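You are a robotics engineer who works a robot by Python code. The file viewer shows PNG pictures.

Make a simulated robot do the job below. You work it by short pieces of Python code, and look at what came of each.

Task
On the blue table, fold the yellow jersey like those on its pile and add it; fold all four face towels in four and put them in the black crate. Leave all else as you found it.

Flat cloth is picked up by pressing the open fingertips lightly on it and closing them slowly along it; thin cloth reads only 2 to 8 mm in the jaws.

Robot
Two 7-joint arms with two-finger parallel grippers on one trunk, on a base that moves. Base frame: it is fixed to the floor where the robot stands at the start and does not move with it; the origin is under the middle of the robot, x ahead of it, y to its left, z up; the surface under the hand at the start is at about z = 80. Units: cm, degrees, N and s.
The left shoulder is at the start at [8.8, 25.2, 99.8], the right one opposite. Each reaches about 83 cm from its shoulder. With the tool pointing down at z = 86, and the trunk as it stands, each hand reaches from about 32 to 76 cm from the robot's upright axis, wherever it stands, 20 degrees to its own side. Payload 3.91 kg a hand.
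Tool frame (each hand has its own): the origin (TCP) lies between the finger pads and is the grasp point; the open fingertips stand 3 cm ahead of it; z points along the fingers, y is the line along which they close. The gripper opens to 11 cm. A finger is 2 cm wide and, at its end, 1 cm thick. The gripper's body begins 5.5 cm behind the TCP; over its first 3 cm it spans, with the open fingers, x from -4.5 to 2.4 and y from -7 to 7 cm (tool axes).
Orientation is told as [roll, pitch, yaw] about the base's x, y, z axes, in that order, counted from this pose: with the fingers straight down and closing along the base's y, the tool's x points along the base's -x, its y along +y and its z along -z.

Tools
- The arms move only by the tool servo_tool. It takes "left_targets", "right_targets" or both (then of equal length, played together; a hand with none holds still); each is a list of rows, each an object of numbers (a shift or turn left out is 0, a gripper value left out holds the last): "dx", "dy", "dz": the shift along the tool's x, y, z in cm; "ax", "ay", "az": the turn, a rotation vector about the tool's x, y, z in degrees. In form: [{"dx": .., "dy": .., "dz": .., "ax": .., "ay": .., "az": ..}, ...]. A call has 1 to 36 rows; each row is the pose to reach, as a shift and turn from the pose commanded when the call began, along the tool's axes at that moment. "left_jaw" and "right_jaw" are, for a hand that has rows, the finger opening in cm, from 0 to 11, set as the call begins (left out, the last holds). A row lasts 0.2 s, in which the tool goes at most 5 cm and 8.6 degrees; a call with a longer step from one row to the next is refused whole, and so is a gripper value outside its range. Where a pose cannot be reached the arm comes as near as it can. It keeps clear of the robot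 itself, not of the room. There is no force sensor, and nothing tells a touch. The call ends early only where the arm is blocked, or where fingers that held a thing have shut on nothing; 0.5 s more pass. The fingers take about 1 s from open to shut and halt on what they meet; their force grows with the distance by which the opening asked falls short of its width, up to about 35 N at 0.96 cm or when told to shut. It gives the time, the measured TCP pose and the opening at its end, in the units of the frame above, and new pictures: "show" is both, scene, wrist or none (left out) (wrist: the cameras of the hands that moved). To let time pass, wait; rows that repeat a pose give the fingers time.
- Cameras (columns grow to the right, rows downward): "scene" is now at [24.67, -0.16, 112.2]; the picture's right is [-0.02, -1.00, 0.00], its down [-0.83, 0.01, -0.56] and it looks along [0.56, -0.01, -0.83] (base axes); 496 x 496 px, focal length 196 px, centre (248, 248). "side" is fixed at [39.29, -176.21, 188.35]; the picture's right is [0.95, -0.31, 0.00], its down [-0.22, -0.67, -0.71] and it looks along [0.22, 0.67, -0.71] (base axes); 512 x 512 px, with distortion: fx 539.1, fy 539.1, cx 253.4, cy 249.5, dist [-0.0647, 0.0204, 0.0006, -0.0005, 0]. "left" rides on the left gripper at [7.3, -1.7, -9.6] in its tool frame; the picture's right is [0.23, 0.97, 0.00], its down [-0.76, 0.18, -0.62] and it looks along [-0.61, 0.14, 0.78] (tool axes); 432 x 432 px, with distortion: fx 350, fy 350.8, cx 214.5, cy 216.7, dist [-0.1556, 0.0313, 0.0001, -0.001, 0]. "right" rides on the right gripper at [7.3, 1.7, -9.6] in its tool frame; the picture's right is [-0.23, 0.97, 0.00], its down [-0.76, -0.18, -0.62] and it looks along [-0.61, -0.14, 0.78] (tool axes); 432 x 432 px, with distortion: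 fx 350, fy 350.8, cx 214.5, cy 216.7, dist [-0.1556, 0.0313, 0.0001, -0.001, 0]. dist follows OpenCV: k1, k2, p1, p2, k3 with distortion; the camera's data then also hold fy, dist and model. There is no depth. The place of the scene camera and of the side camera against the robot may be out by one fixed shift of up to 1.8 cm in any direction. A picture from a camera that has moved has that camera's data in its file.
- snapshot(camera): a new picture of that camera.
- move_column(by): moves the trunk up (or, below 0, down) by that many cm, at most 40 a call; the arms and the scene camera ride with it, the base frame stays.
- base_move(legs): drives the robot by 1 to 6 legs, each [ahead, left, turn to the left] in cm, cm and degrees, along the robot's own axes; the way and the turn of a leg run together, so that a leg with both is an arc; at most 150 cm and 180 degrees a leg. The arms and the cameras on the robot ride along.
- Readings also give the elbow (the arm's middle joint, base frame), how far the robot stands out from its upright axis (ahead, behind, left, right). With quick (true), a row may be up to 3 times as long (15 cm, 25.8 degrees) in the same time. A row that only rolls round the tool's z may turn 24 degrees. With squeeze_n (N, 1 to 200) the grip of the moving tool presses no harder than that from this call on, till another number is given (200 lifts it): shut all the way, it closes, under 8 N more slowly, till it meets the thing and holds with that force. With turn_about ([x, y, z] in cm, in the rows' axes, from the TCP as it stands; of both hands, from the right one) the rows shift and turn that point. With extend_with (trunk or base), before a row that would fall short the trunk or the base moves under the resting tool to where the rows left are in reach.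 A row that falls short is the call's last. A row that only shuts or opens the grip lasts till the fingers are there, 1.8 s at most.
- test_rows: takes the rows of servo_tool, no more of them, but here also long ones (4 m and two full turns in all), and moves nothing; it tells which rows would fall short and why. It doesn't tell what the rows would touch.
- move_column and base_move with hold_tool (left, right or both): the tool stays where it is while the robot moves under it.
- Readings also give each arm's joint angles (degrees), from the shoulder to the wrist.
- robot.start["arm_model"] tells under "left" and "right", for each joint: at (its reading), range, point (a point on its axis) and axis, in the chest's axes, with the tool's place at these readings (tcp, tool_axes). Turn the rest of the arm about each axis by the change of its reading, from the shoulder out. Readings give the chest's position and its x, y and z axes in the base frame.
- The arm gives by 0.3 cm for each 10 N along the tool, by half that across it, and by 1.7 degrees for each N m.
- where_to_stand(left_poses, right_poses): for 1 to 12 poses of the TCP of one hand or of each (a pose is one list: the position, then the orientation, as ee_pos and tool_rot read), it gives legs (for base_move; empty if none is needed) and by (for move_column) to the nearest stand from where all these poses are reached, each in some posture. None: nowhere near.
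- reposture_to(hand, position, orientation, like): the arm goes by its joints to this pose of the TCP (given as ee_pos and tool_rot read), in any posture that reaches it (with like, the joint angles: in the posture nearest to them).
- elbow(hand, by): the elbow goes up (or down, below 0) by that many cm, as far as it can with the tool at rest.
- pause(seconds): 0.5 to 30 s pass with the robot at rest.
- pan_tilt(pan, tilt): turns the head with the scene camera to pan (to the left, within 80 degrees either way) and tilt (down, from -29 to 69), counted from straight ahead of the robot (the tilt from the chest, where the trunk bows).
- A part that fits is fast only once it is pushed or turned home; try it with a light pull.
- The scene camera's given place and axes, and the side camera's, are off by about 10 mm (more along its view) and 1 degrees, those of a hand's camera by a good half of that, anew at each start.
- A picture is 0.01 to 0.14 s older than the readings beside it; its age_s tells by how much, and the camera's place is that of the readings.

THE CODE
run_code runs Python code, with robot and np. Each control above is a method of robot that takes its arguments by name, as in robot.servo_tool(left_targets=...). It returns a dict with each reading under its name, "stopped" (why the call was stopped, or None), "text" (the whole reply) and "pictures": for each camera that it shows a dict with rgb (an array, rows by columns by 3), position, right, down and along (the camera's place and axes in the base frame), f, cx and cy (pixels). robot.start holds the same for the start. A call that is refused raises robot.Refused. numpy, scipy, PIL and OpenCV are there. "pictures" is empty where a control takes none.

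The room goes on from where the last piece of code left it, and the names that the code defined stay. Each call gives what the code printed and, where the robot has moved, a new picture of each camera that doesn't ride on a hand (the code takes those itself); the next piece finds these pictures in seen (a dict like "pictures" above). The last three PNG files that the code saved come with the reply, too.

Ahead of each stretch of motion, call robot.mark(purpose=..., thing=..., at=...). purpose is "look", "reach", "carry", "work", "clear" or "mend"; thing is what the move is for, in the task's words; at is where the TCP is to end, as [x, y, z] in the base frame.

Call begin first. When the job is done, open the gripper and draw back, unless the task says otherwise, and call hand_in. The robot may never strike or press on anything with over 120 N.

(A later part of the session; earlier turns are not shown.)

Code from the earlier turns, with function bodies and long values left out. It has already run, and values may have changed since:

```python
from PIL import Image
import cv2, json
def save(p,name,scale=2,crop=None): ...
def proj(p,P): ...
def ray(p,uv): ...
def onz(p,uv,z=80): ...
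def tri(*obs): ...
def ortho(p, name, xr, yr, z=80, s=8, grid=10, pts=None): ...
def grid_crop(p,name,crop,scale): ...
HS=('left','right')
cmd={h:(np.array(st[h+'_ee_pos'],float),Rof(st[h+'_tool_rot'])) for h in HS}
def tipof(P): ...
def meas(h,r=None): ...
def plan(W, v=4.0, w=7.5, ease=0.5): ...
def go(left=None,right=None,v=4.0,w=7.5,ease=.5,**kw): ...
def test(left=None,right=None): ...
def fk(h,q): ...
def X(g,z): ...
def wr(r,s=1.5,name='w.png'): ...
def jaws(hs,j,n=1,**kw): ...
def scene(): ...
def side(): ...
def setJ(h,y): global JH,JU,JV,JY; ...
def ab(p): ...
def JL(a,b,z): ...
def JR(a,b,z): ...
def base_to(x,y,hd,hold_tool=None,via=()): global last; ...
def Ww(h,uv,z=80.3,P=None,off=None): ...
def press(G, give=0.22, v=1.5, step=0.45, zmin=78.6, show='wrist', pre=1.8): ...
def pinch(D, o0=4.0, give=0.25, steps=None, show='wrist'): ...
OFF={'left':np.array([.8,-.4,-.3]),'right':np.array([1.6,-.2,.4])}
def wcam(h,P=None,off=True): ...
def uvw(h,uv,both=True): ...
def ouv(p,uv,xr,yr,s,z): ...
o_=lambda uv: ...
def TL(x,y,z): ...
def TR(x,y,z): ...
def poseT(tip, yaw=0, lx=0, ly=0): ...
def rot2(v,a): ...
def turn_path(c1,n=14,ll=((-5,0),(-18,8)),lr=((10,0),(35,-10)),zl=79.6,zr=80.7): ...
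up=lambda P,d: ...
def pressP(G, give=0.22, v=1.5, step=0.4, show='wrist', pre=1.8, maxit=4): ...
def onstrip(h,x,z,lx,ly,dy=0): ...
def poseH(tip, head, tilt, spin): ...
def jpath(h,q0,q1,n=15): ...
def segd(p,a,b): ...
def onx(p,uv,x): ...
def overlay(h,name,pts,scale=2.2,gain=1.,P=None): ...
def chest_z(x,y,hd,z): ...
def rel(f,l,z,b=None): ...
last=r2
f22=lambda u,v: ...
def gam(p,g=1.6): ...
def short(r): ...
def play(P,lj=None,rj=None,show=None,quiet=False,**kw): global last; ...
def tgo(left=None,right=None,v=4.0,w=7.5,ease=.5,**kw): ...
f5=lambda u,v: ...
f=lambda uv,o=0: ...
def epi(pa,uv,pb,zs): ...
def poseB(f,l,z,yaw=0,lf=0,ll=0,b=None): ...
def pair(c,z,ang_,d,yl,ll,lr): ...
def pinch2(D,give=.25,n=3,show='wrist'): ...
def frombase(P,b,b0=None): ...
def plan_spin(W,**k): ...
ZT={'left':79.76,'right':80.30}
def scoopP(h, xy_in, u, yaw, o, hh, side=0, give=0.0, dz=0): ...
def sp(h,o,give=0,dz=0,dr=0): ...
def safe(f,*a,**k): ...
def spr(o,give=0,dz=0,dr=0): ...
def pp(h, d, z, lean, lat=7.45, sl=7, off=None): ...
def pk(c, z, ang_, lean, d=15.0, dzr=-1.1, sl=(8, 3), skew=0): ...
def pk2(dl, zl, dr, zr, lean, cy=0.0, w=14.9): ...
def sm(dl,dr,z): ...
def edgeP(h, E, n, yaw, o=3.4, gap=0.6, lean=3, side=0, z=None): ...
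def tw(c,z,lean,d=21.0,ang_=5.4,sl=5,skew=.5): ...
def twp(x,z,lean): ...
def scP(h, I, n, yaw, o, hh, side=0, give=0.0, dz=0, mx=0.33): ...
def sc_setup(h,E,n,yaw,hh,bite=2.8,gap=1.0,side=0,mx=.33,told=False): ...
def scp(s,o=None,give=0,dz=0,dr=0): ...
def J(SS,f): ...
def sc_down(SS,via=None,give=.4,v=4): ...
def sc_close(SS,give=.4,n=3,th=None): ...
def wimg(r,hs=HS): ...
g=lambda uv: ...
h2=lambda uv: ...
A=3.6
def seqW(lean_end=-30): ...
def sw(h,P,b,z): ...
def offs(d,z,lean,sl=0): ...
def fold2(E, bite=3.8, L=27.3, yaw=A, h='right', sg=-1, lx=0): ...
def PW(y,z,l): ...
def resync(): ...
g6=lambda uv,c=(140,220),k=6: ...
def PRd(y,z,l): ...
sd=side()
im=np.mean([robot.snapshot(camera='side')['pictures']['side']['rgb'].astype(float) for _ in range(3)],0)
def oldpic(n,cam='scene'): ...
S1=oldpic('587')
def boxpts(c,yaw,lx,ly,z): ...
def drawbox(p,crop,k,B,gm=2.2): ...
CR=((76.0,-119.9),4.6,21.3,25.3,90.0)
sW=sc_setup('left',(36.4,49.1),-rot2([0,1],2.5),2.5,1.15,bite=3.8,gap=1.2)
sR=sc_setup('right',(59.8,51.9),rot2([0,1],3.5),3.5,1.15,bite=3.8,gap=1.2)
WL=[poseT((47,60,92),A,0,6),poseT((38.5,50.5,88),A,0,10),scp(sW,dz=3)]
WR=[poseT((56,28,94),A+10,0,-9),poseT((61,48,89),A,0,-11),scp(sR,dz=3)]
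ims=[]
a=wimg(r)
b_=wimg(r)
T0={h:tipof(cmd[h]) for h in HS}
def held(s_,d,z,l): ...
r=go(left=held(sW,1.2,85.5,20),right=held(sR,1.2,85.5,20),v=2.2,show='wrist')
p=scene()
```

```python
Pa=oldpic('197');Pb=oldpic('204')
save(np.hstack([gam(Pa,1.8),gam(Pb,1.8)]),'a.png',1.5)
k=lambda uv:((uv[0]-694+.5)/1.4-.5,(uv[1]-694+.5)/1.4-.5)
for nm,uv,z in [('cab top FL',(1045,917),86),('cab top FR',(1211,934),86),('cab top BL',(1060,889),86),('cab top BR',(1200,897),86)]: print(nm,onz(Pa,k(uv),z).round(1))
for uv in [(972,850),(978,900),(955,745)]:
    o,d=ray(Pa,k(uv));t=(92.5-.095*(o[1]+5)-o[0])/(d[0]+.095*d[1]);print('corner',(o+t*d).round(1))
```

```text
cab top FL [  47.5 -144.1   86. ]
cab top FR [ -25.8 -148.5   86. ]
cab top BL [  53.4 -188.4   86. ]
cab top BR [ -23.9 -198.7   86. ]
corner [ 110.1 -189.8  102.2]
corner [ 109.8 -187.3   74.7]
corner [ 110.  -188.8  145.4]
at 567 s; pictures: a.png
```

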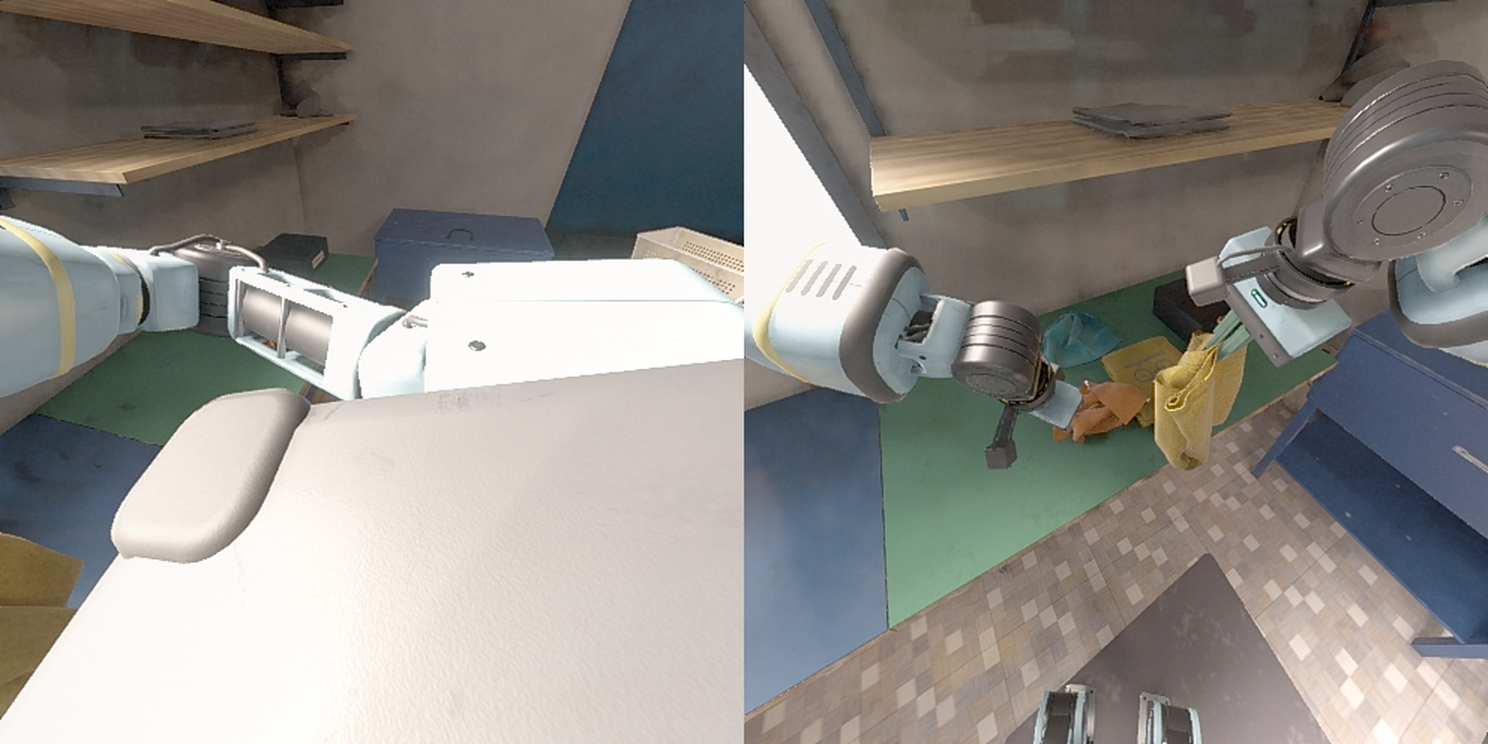

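```python
def carryP(h,f_=41,l=12,z=102.3,lean=52,yaw=7):
    s_=1 if h=='left' else -1;b=last['robot x, y, heading'];w_=rot2([0,1],b[2]+yaw)
    return poseT(rel(f_,s_*l,z+OFF[h][2]),b[2]+yaw,*(s_*lean*w_))
WL=[held(sW,3.5,91,22),poseT((39,45,97),A,0,30),poseT((44,50,100.5),A,0,42),carryP('left')]
WR=[held(sR,3.5,91,22),poseT((61,52,98),A,0,-30),poseT((57,38,102),A,0,-42),carryP('right')]
robot.mark(purpose='carry',thing='white and red face towels',at=[51,41,104])
r=tgo(left=WL,right=WR,v=3,w=6,show='wrist');wr(r)
print(r['left_elbow'],r['right_elbow'],r['stands out'])
p=scene();save(gam(p,1.3),'s.png',2)
```

```text
left hand would fall short: row 6, 7, 8, 9 (row 6: joint 4 at its end (1 is at the shoulder); short by 2.1 cm and 3.0 degrees; another posture of the arm reaches the last pose; with extend_with the robot looks for a place from which the rows are in reach)
Traceback (most recent call last):
  File "code231", line 7, in <module>
    r=tgo(left=WL,right=WR,v=3,w=6,show='wrist');wr(r)
  File "code84", line 21, in tgo
    if 'short' in t: print(t);raise RuntimeError('not in reach')
                              ^^^^^^^^^^^^^^^^^^^^^^^^^^^^^^^^^^
RuntimeError: not in reach
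at 567 s; pictures: scene, side
```

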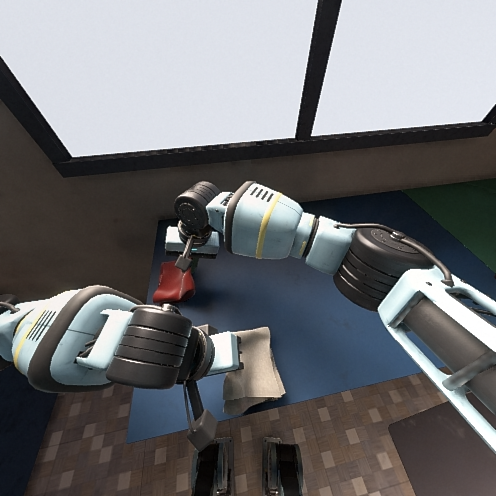

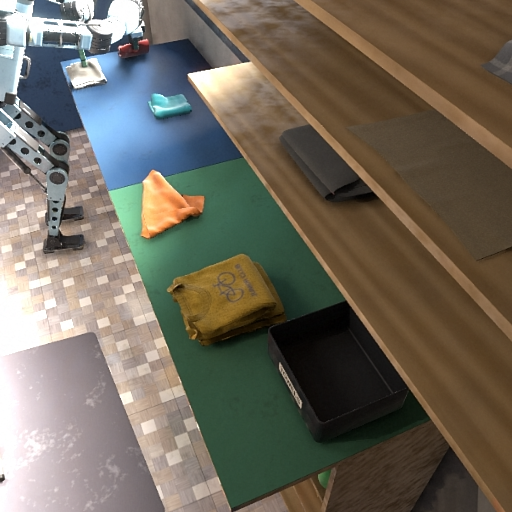

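```python
WL=[held(sW,3.5,91,20),poseT((42,43,96.5),A,0,22),poseT((48,47.5,100.5),A,0,35),carryP('left',42)]
WR=[held(sR,3.5,91,22),poseT((61,50,98),A,0,-30),poseT((57,36,102),A,0,-42),carryP('right',42)]
r=tgo(left=WL,right=WR,v=3,w=6,show='wrist');wr(r)
print(r['left_elbow'],r['right_elbow'],r['stands out'])
p=scene();save(gam(p,1.3),'s.png',2)
```

```text
t=570.9 stopped=None base=[9.85, 44.28, -5.1]
 left tip [ 52.85  52.59 102.02] rot [-52.1, 0.0, 2.2] open 1.12  tcp-cmd [0.09 0.1  0.01]
 right tip [ 50.6   28.63 102.67] rot [51.8, -0.2, 1.8] open 1.00  tcp-cmd [-0.03  0.04 -0.02]
[36.59, 93.3, 102.71] [29.99, -8.61, 105.8] [49.0, 28.0, 59.0, 59.0]
at 572 s; pictures: scene, side, w.png, s.png
```

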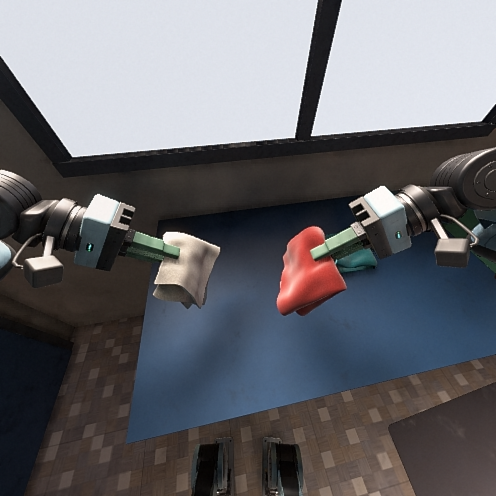

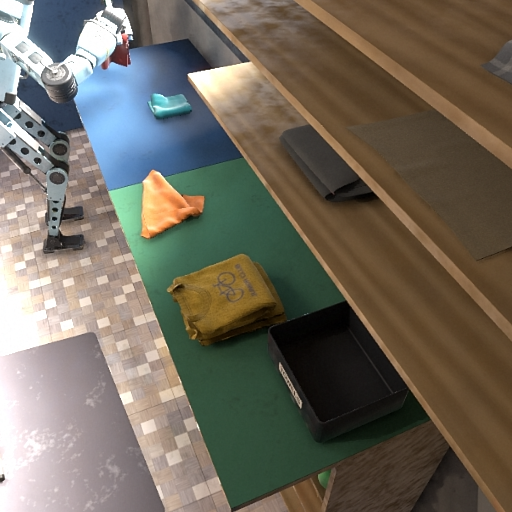

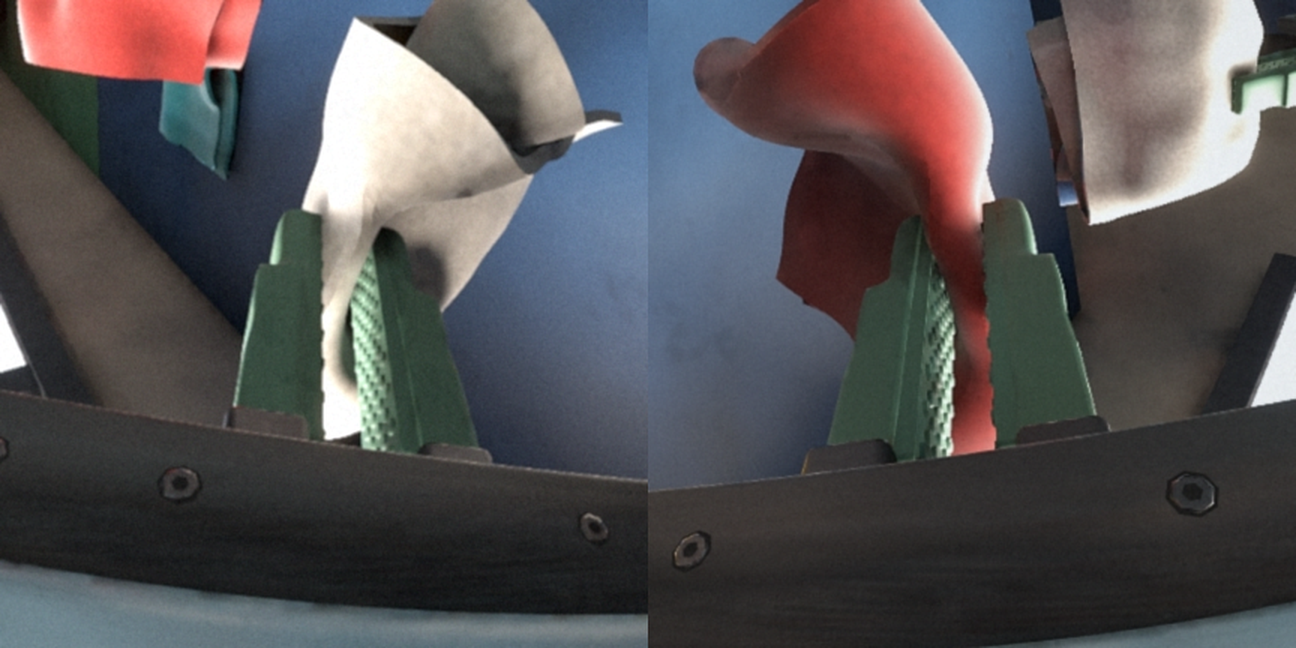

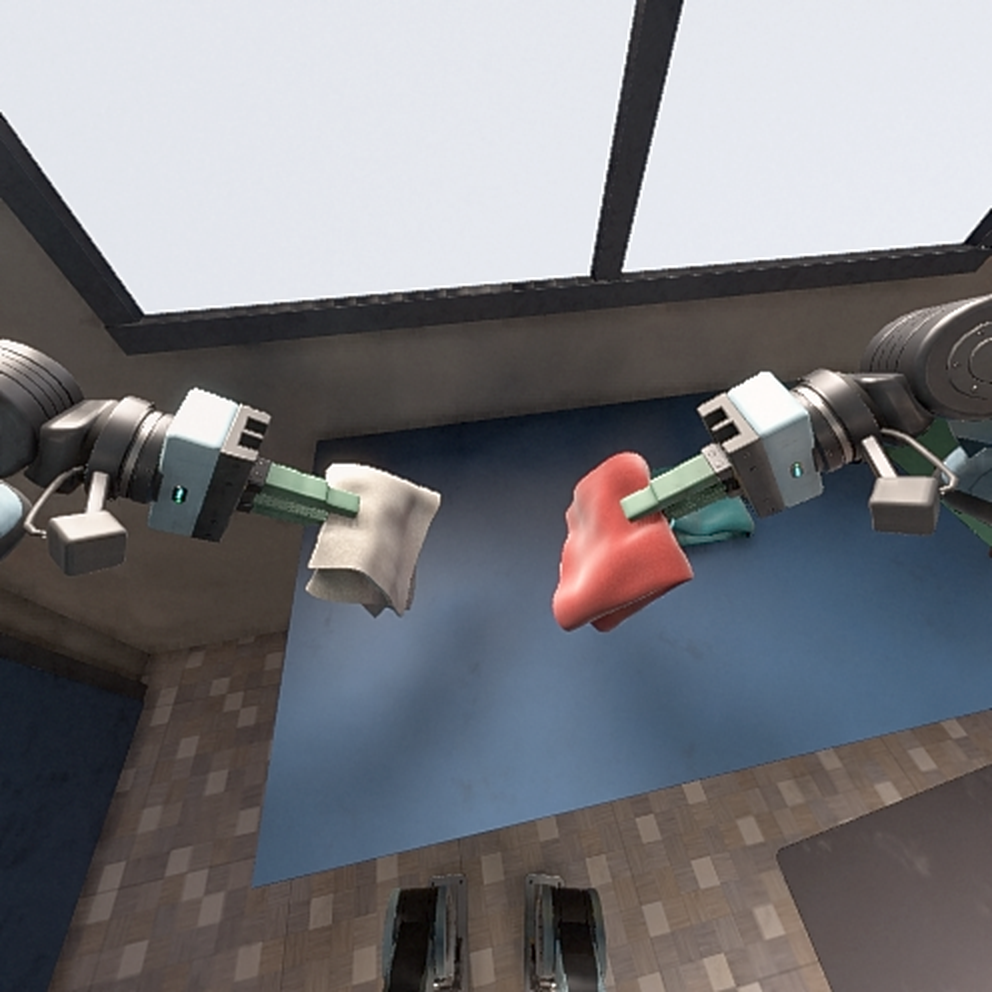

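```python
robot.mark(purpose='carry',thing='white and red face towels',at=[60,-112,104])
r=base_to(17,-106,-7,via=[(9.5,-78,-5)])
print(r['left_elbow'],r['right_elbow'],r['stands out'],r['chest position'])
p=scene();save(gam(p,1.5),'s.png',2)
rl=robot.snapshot(camera='left')['pictures'];rr=robot.snapshot(camera='right')['pictures']
save(gam(np.hstack([rl['left']['rgb'],rr['right']['rgb']]),1.3),'w.png',1.5)
```

```text
[[10.41506345107481, -121.83616519316399, 0.09999999999999964], [10.386238483586428, -27.064023603716628, -2.0]]
t=585.9 stopped=None base=[16.89, -106.55, -7.0]
 left tip [ 60.27 -99.75 102.  ] rot [-52.1, 0.1, 0.3] open 1.12  tcp-cmd [0. 0. 0.]
 right tip [  57.33 -123.59  102.69] rot [51.8, -0.1, -0.1] open 1.00  tcp-cmd [0. 0. 0.]
[45.4, -58.5, 102.7] [35.51, -160.11, 105.81] [49.0, 28.0, 59.0, 59.0] [21.0, -107.06, 116.54]
at 588 s; pictures: scene, side, s.png, w.png
```

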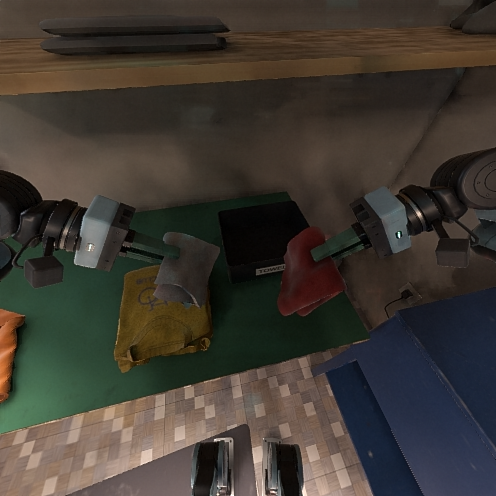

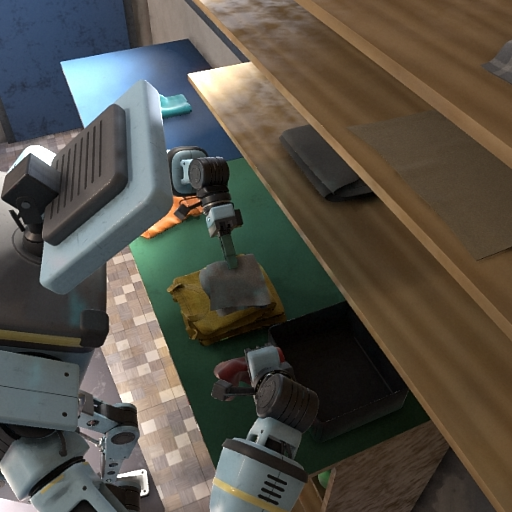

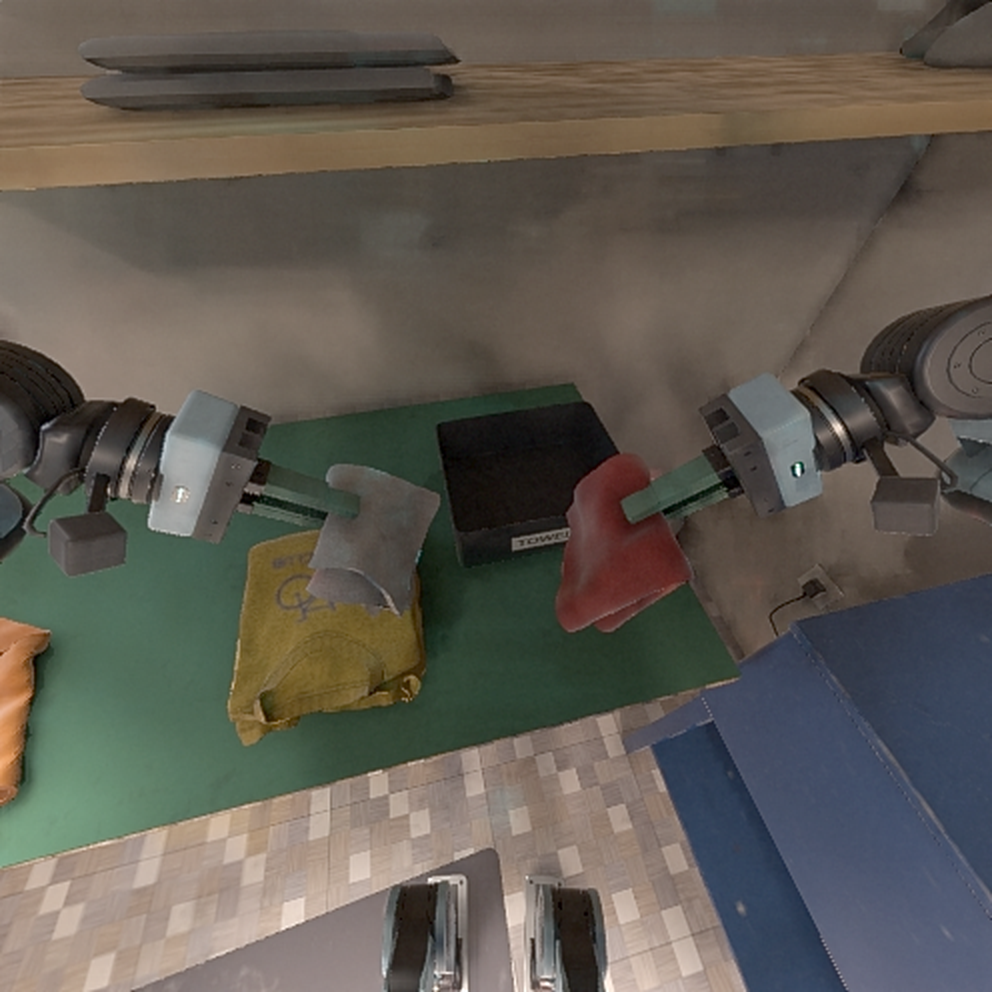

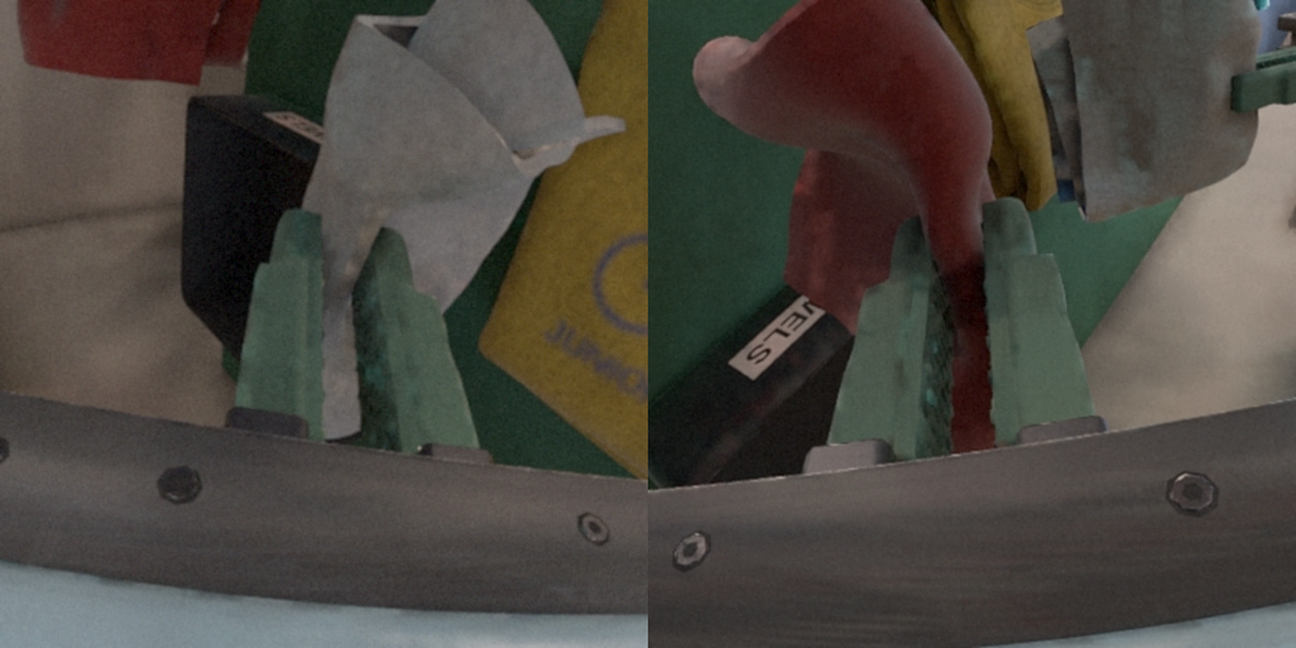

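```python
sd=side();ql=wcam('left',rl);qr=wcam('right',rr)
av=lambda c,n=3:np.mean([robot.snapshot(camera=c)['pictures'][c]['rgb'].astype(float) for _ in range(n)],0)
p['rgb']=av('scene');sd['rgb']=av('side')
CR=((75.9,-119.5),5.0,21.0,25.0,89.7)
a=drawbox(p,(200,185,340,300),6,CR,2.6);b_=drawbox(sd,(250,290,420,450),4,CR)
save(np.hstack([a[:640],b_]),'a.png',1)
tl=tipof(meas('left'))-OFF['left'];tr=tipof(meas('right'))-OFF['right']
for nm,obs,t in [('white far top',[(p,h2((440,497))),(qr,f((1088,221),648))],tl),('white near top',[(p,h2((402,613))),(ql,f((355,18)))],tl),('white far side',[(p,h2((440,497))),(sd,(270,305))],tl),('white near side',[(p,h2((402,613))),(sd,(211,313))],tl),('red far top',[(p,h2((575,487))),(ql,f((22,62)))],tr)]:
    x,e=tri(*obs);print(nm,(x-t).round(1),np.round(e,1))
grid_crop(dict(rgb=gam(p,1.8)),'b.png',(140,215,360,325),6)
grid_crop(dict(rgb=gam(sd,1.8)),'c.png',(190,240,300,400),5)
```

```text
white far top [ 6.  -7.2 -6.4] [0.1 0.1]
white near top [-6.7 -4.1 -3.2] [1.7 1.7]
white far side [ 5.8 -7.2 -6.4] [0.1 0.1]
white near side [-6.3 -2.9 -9.2] [0.4 0.4]
red far top [3.1 4.9 3.1] [1.3 1.3]
at 588 s; pictures: a.png, b.png, c.png
```

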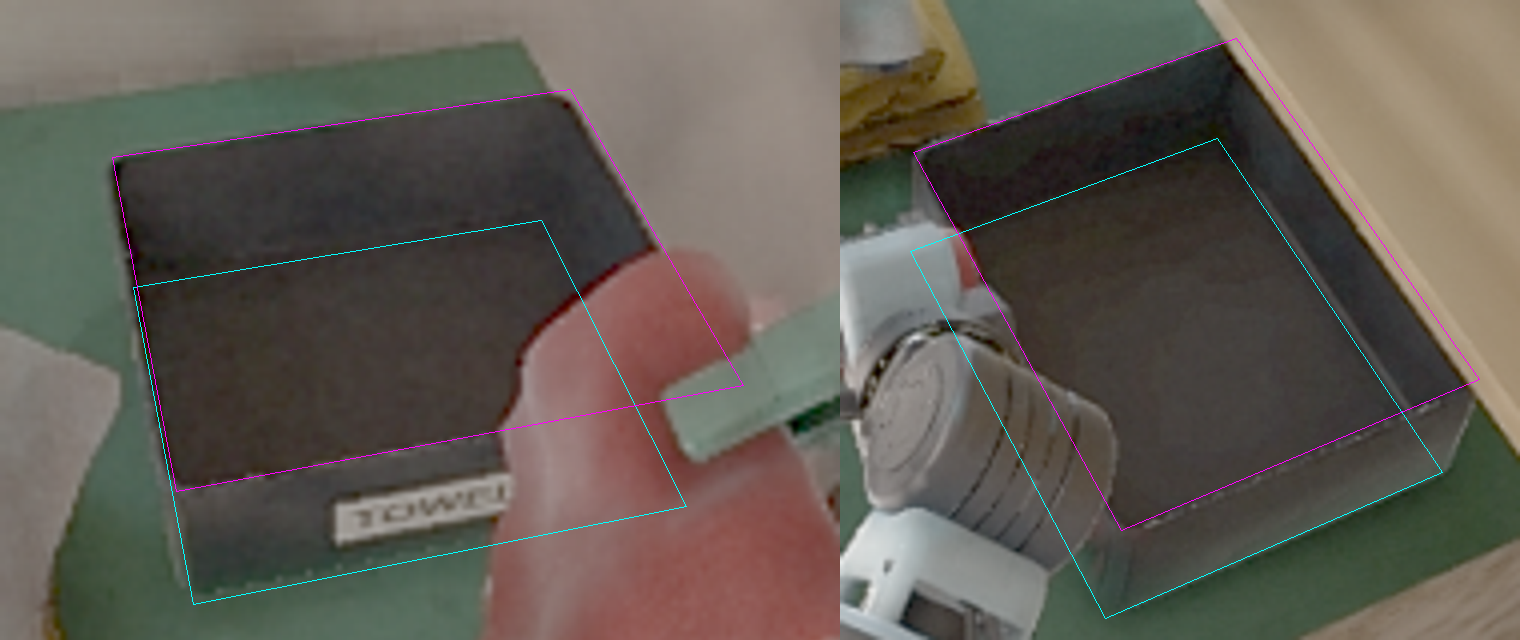

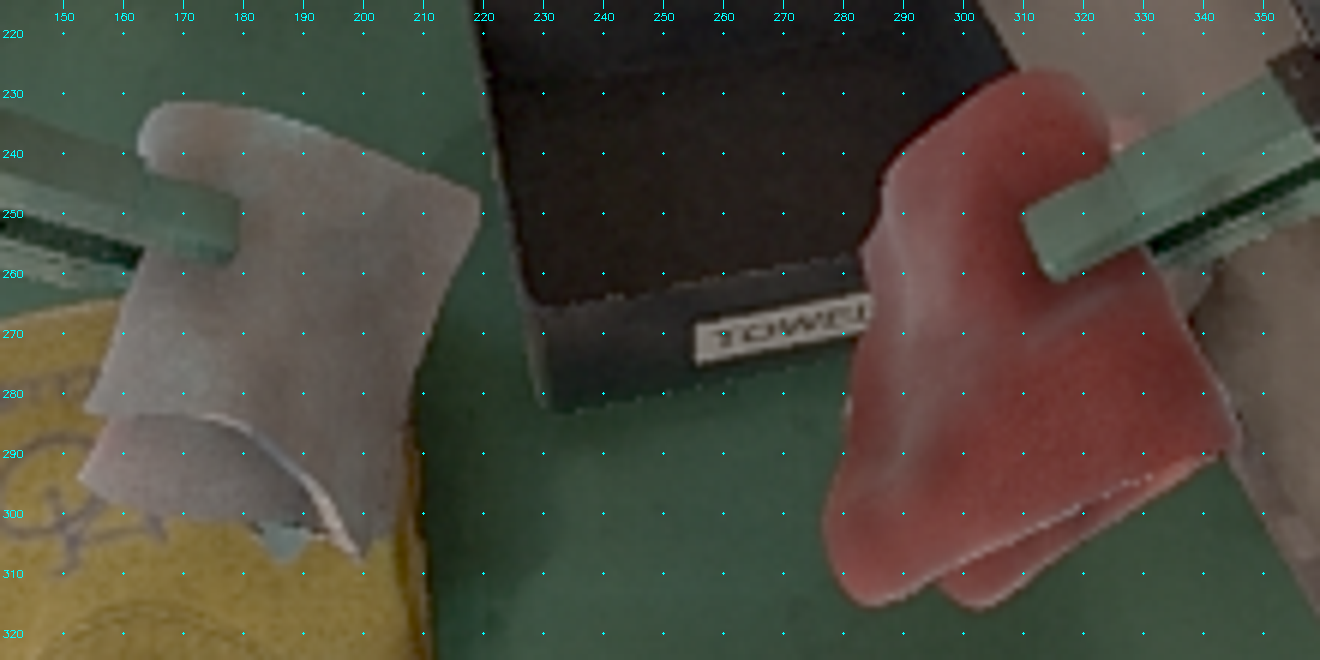

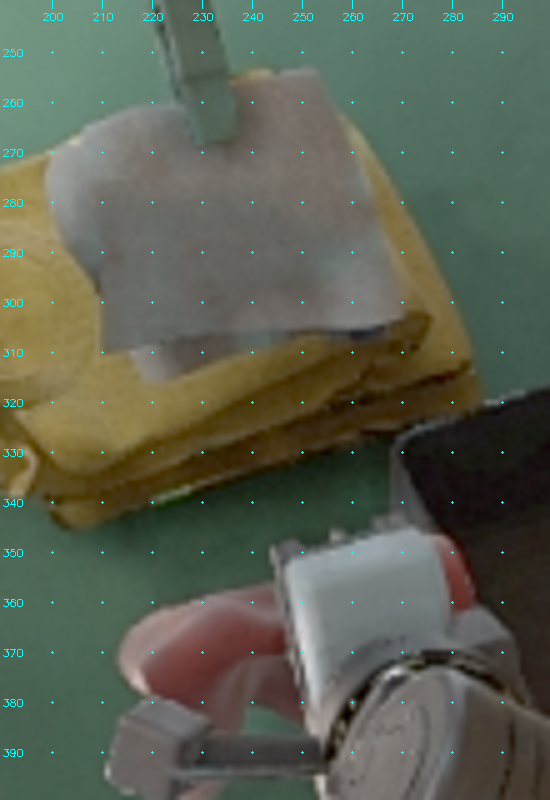

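```python
CC_=np.array([75.9,-119.5]);CY=5.0;cu=rot2([1,0],CY);cw=rot2([0,1],CY)
def crP(h,a,lam,z,lean,yaw=0):
    s_=1 if h=='left' else -1
    return poseT(np.r_[CC_+a*cu+s_*lam*cw,z]+OFF[h],CY+yaw,*(s_*lean*rot2(cw,yaw)))
def clear(P,h):
    # margins: wrist under the shelf, gripper body against the rim
    t=tipof(P)-OFF[h];R=P[1];top=(t-22*R[:,2])[2]+7
    pts=np.array([t-d*R[:,2]+y*R[:,1]+x*R[:,0] for d in np.arange(8.5,15,.5) for y in np.linspace(-7,7,29) for x in (-4.5,2.4)])
    a=np.abs((pts[:,:2]-CC_)@cu)-10.3;b=np.abs((pts[:,:2]-CC_)@cw)-12.3;e=np.maximum(a,b)
    d=np.where(pts[:,2]>89.8,np.hypot(e,pts[:,2]-89.8),-e)
    return round(float(top),1),round(float(d.min()),1)
WR=[crP('right',-9,.5,102.3,55,-2),crP('right',-.8,-2,101.3,55),crP('right',0,-5.3,96,40),crP('right',0,-7.7,92.3,26)]
W2=[crP('right',0,-7.3,90.4,26),crP('right',0,-4.8,88.3,28),crP('right',0,-1.2,86,25),crP('right',0,3.2,84,10)]
print([clear(P_,'right') for P_ in plan({'right':WR+W2},3)['right']])
print(test(right=WR+W2))
robot.mark(purpose='carry',thing='red face towel',at=list(map(float,W2[-1][0])))
r=tgo(right=WR,v=3,w=6,show='wrist')
def look(h,r):
    global p,sd
    p=scene();sd=side()
    save(gam(p,1.9),'s.png',6,crop=(190,170,350,300))
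    save(np.hstack([cv2.resize(gam(sd,1.9)[280:455,245:420],(648,648),interpolation=cv2.INTER_CUBIC),cv2.resize(gam(r['pictures'][h],1.7),(648,648),interpolation=cv2.INTER_CUBIC)]),'w.png',1)
look('right',r)
```

```text
[(122.8, 13.2), (122.6, 12.4), (122.4, 12.0), (122.2, 11.8), (122.0, 11.7), (121.8, 11.6), (121.5, 11.4), (121.0, 11.2), (120.8, 10.9), (119.8, 9.9), (119.5, 9.5), (117.7, 8.1), (115.3, 6.7), (113.8, 5.7), (112.9, 3.5), (112.9, 2.4), (112.7, 1.8), (112.7, 1.5)]
every row is in reach
t=590.8 stopped=None base=[16.9, -106.58, -7.0]
 left tip [ 60.29 -99.83 101.97] rot [-52.1, 0.1, 0.3] open 1.12  tcp-cmd [ 0.02 -0.08 -0.03]
 right tip [  76.85 -112.13   92.74] rot [26.2, -0.1, 4.9] open 1.00  tcp-cmd [ 0.02 -0.11  0.03]
at 592 s; pictures: scene, side, s.png, w.png
```

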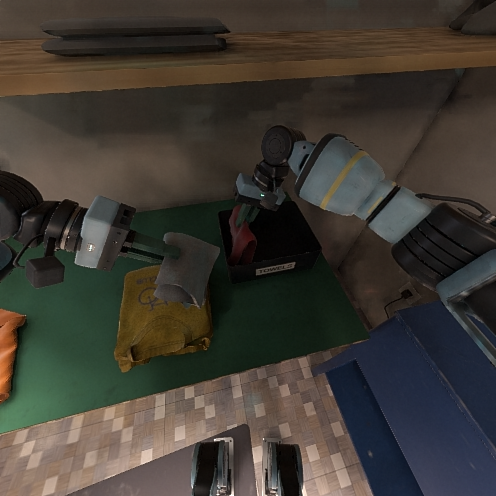

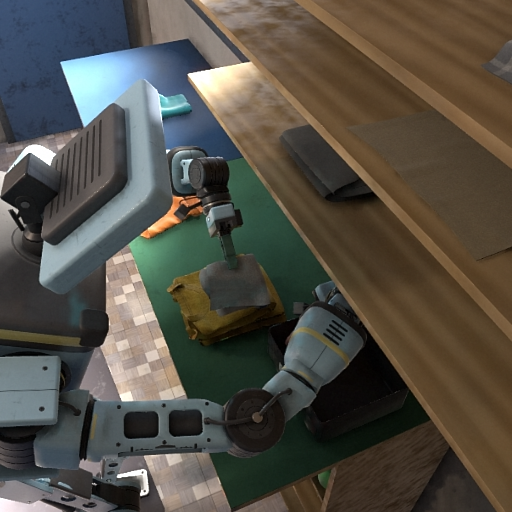

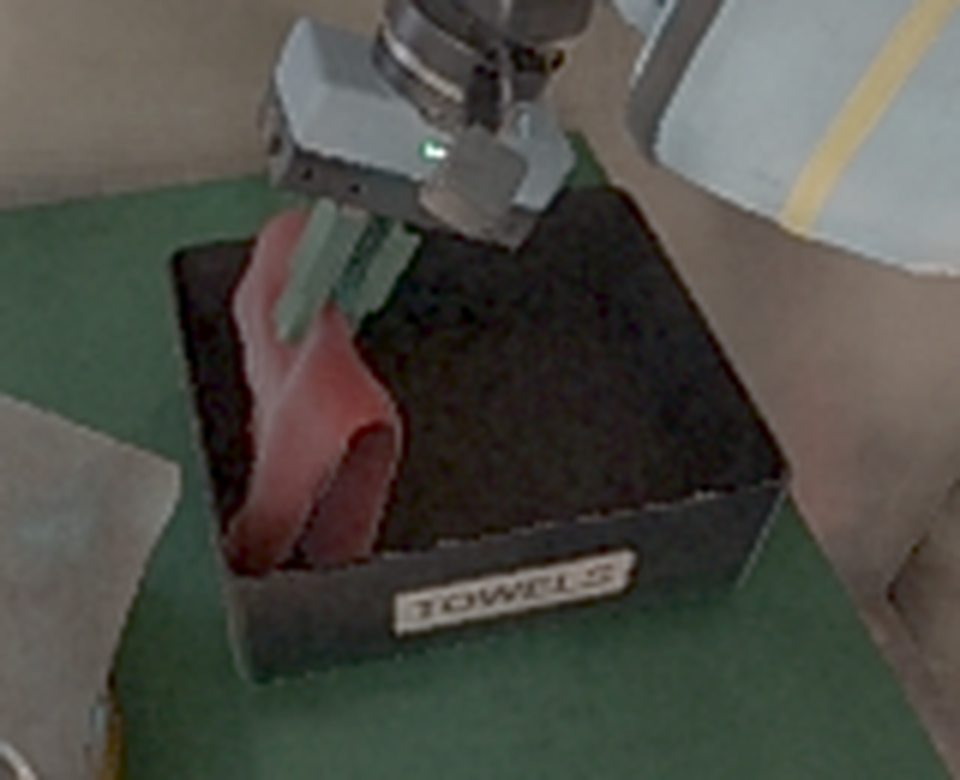

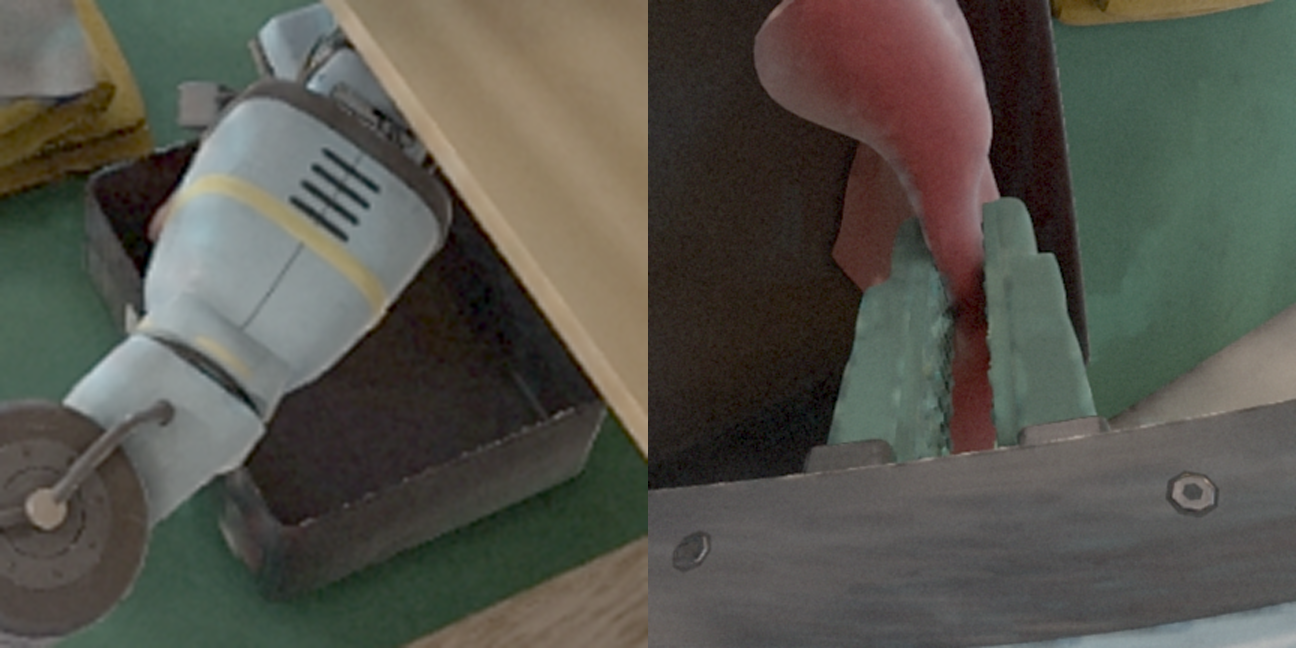

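```python
q=wcam('right',r['pictures'])
cf=lambda x:np.round([(x[:2]-CC_)@cu,(x[:2]-CC_)@cw,x[2]],1)
print('tips',cf(tipof(meas('right'))-OFF['right']))
for z in (81,83,85):
    print(z,'far low corner',cf(onz(q,f((835,255),648),z)),'edge',cf(onz(q,f((853,150),648),z)),'tube end',cf(onz(p,g6((228,548),(190,170)),z)),'low tube',cf(onz(p,g6((372,556),(190,170)),z)))
print('rim',cf(onz(q,f((1052,20),648),89.7)),cf(onz(q,f((1087,340),648),89.7)))
```

```text
tips [ 0.   7.6 92.3]
81 far low corner [ 4.3  5.1 81. ] edge [ 0.   7.5 81. ] tube end [-2.7 12.4 81. ] low tube [-4.7  5.4 81. ]
83 far low corner [ 3.3  4.9 83. ] edge [-0.5  7.2 83. ] tube end [-4.1 12.4 83. ] low tube [-6.1  5.7 83. ]
85 far low corner [ 2.4  4.8 85. ] edge [-1.1  6.9 85. ] tube end [-5.5 12.5 85. ] low tube [-7.4  6.  85. ]
rim [-4.  12.7 89.7] [ 8.  12.5 89.7]
at 592 s; pictures: none, as the robot has not moved
```

```python
W2=[crP('right',0,-8.8,91.3,28),crP('right',0,-8.2,89.9,30),crP('right',0,-5,89.3,34),crP('right',0,-1.5,88.0,32)]
W3=[crP('right',0,2,86.2,22),crP('right',0,4.4,84.2,10)]
print([clear(P_,'right') for P_ in plan({'right':W2+W3},2)['right']])
r=tgo(right=W2,v=1.8,w=5,show='wrist');look('right',r)
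```

```text
[(117.9, 8.3), (116.0, 7.0), (115.1, 6.6), (114.4, 6.3), (113.8, 4.1), (113.8, 2.6), (113.6, 1.8), (113.3, 1.7), (112.9, 1.6)]
t=594.4 stopped=None base=[16.9, -106.58, -7.0]
 left tip [ 60.29 -99.82 101.97] rot [-52.1, 0.1, 0.3] open 1.12  tcp-cmd [ 0.02 -0.07 -0.03]
 right tip [  77.44 -118.21   88.44] rot [32.2, 0.1, 4.9] open 1.00  tcp-cmd [ 0.07 -0.01  0.04]
at 595 s; pictures: scene, side, s.png, w.png
```

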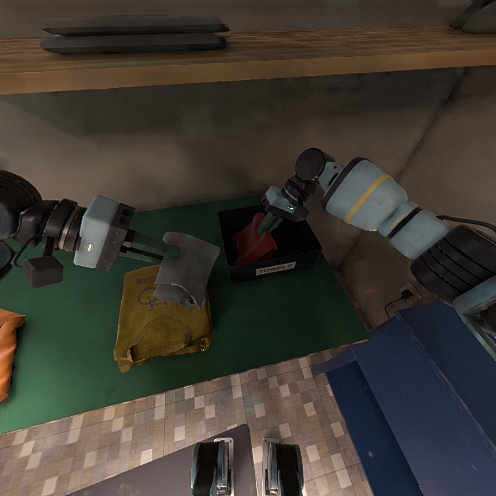

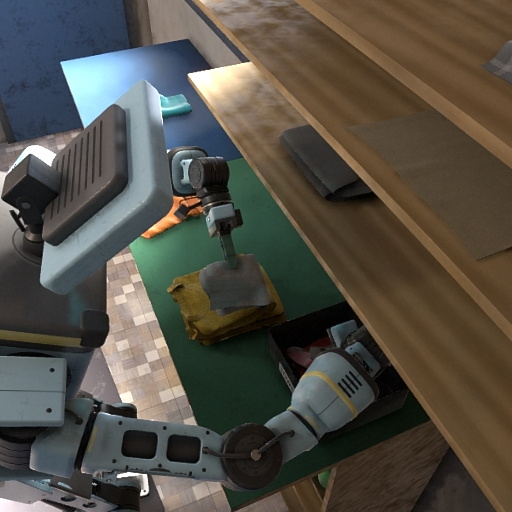

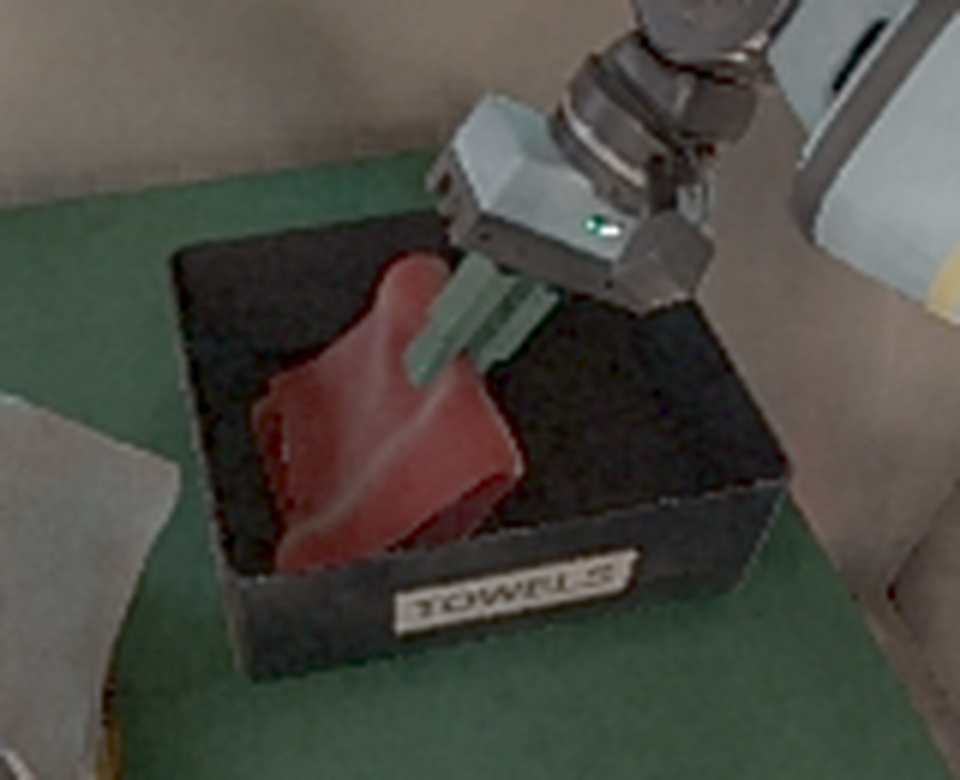

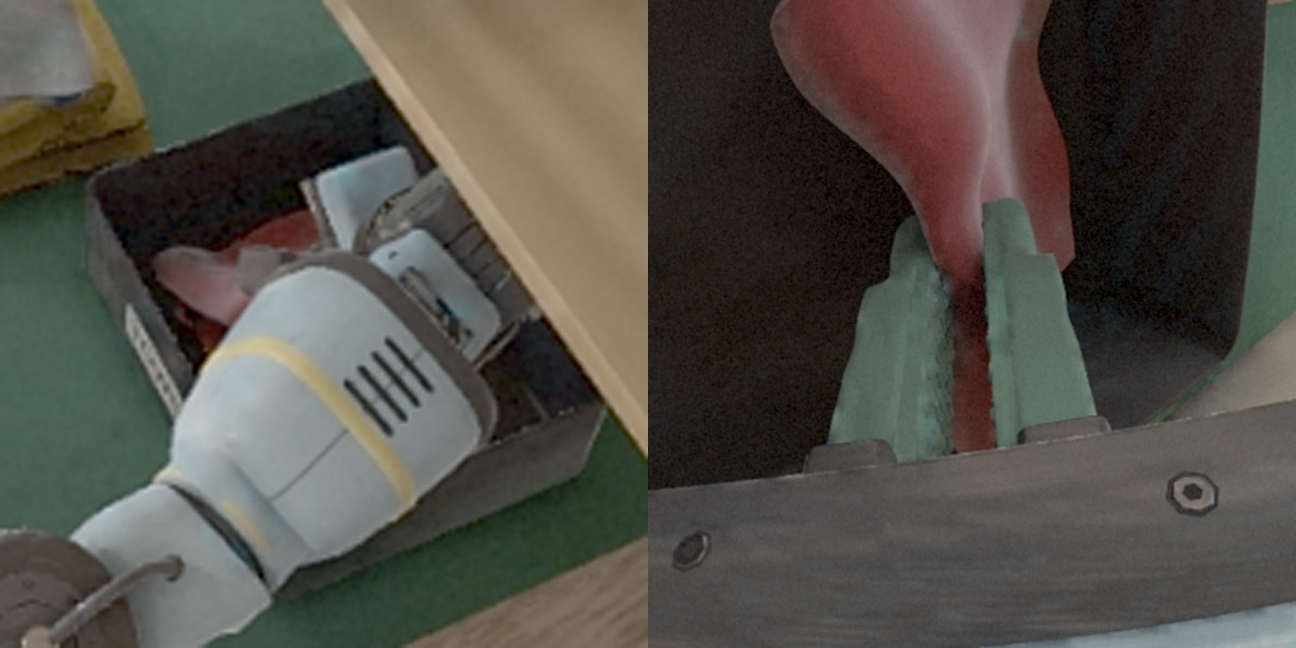

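```python
W3=[crP('right',.4,1.6,86.0,22),crP('right',.6,3.8,83.8,10)]
W4=[crP('right',.6,6.6,84.8,8),crP('right',.3,7,89,10),crP('right',-4,8,94.5,22),crP('right',-18,14,97,30,-5)]
print([clear(P_,'right') for P_ in plan({'right':W3+W4},2)['right']]);print(test(right=W3+W4))
r=tgo(right=W3,v=1.8,w=5,quiet=True)
robot.mark(purpose='clear',thing='red face towel',at=list(map(float,W4[-1][0])))
r=safe(jaws,['right'],3.4,quiet=True)
r=tgo(right=W4,v=3,w=6,show='wrist');look('right',r)
```

```text
[(113.7, 3.1), (113.6, 2.4), (113.4, 1.7), (112.7, 1.1), (112.5, 1.3), (113.4, 2.5), (115.0, 4.2), (117.4, 6.6), (119.3, 8.4), (120.9, 10.1), (121.9, 11.1), (122.3, 11.8), (122.6, 12.4), (122.9, 13.0), (123.1, 13.5), (123.2, 14.0), (123.2, 14.5), (123.2, 14.9), (123.1, 15.5), (123.1, 15.8)]
every row is in reach
t=599.4 stopped=None base=[16.9, -106.58, -7.0]
 left tip [ 60.31 -99.8  101.95] rot [-52.1, 0.1, 0.3] open 1.12  tcp-cmd [ 0.04 -0.05 -0.05]
 right tip [  60.82 -135.11   97.45] rot [29.7, 0.1, -0.1] open 3.39  tcp-cmd [0.03 0.12 0.06]
at 600 s; pictures: scene, side, s.png, w.png
```

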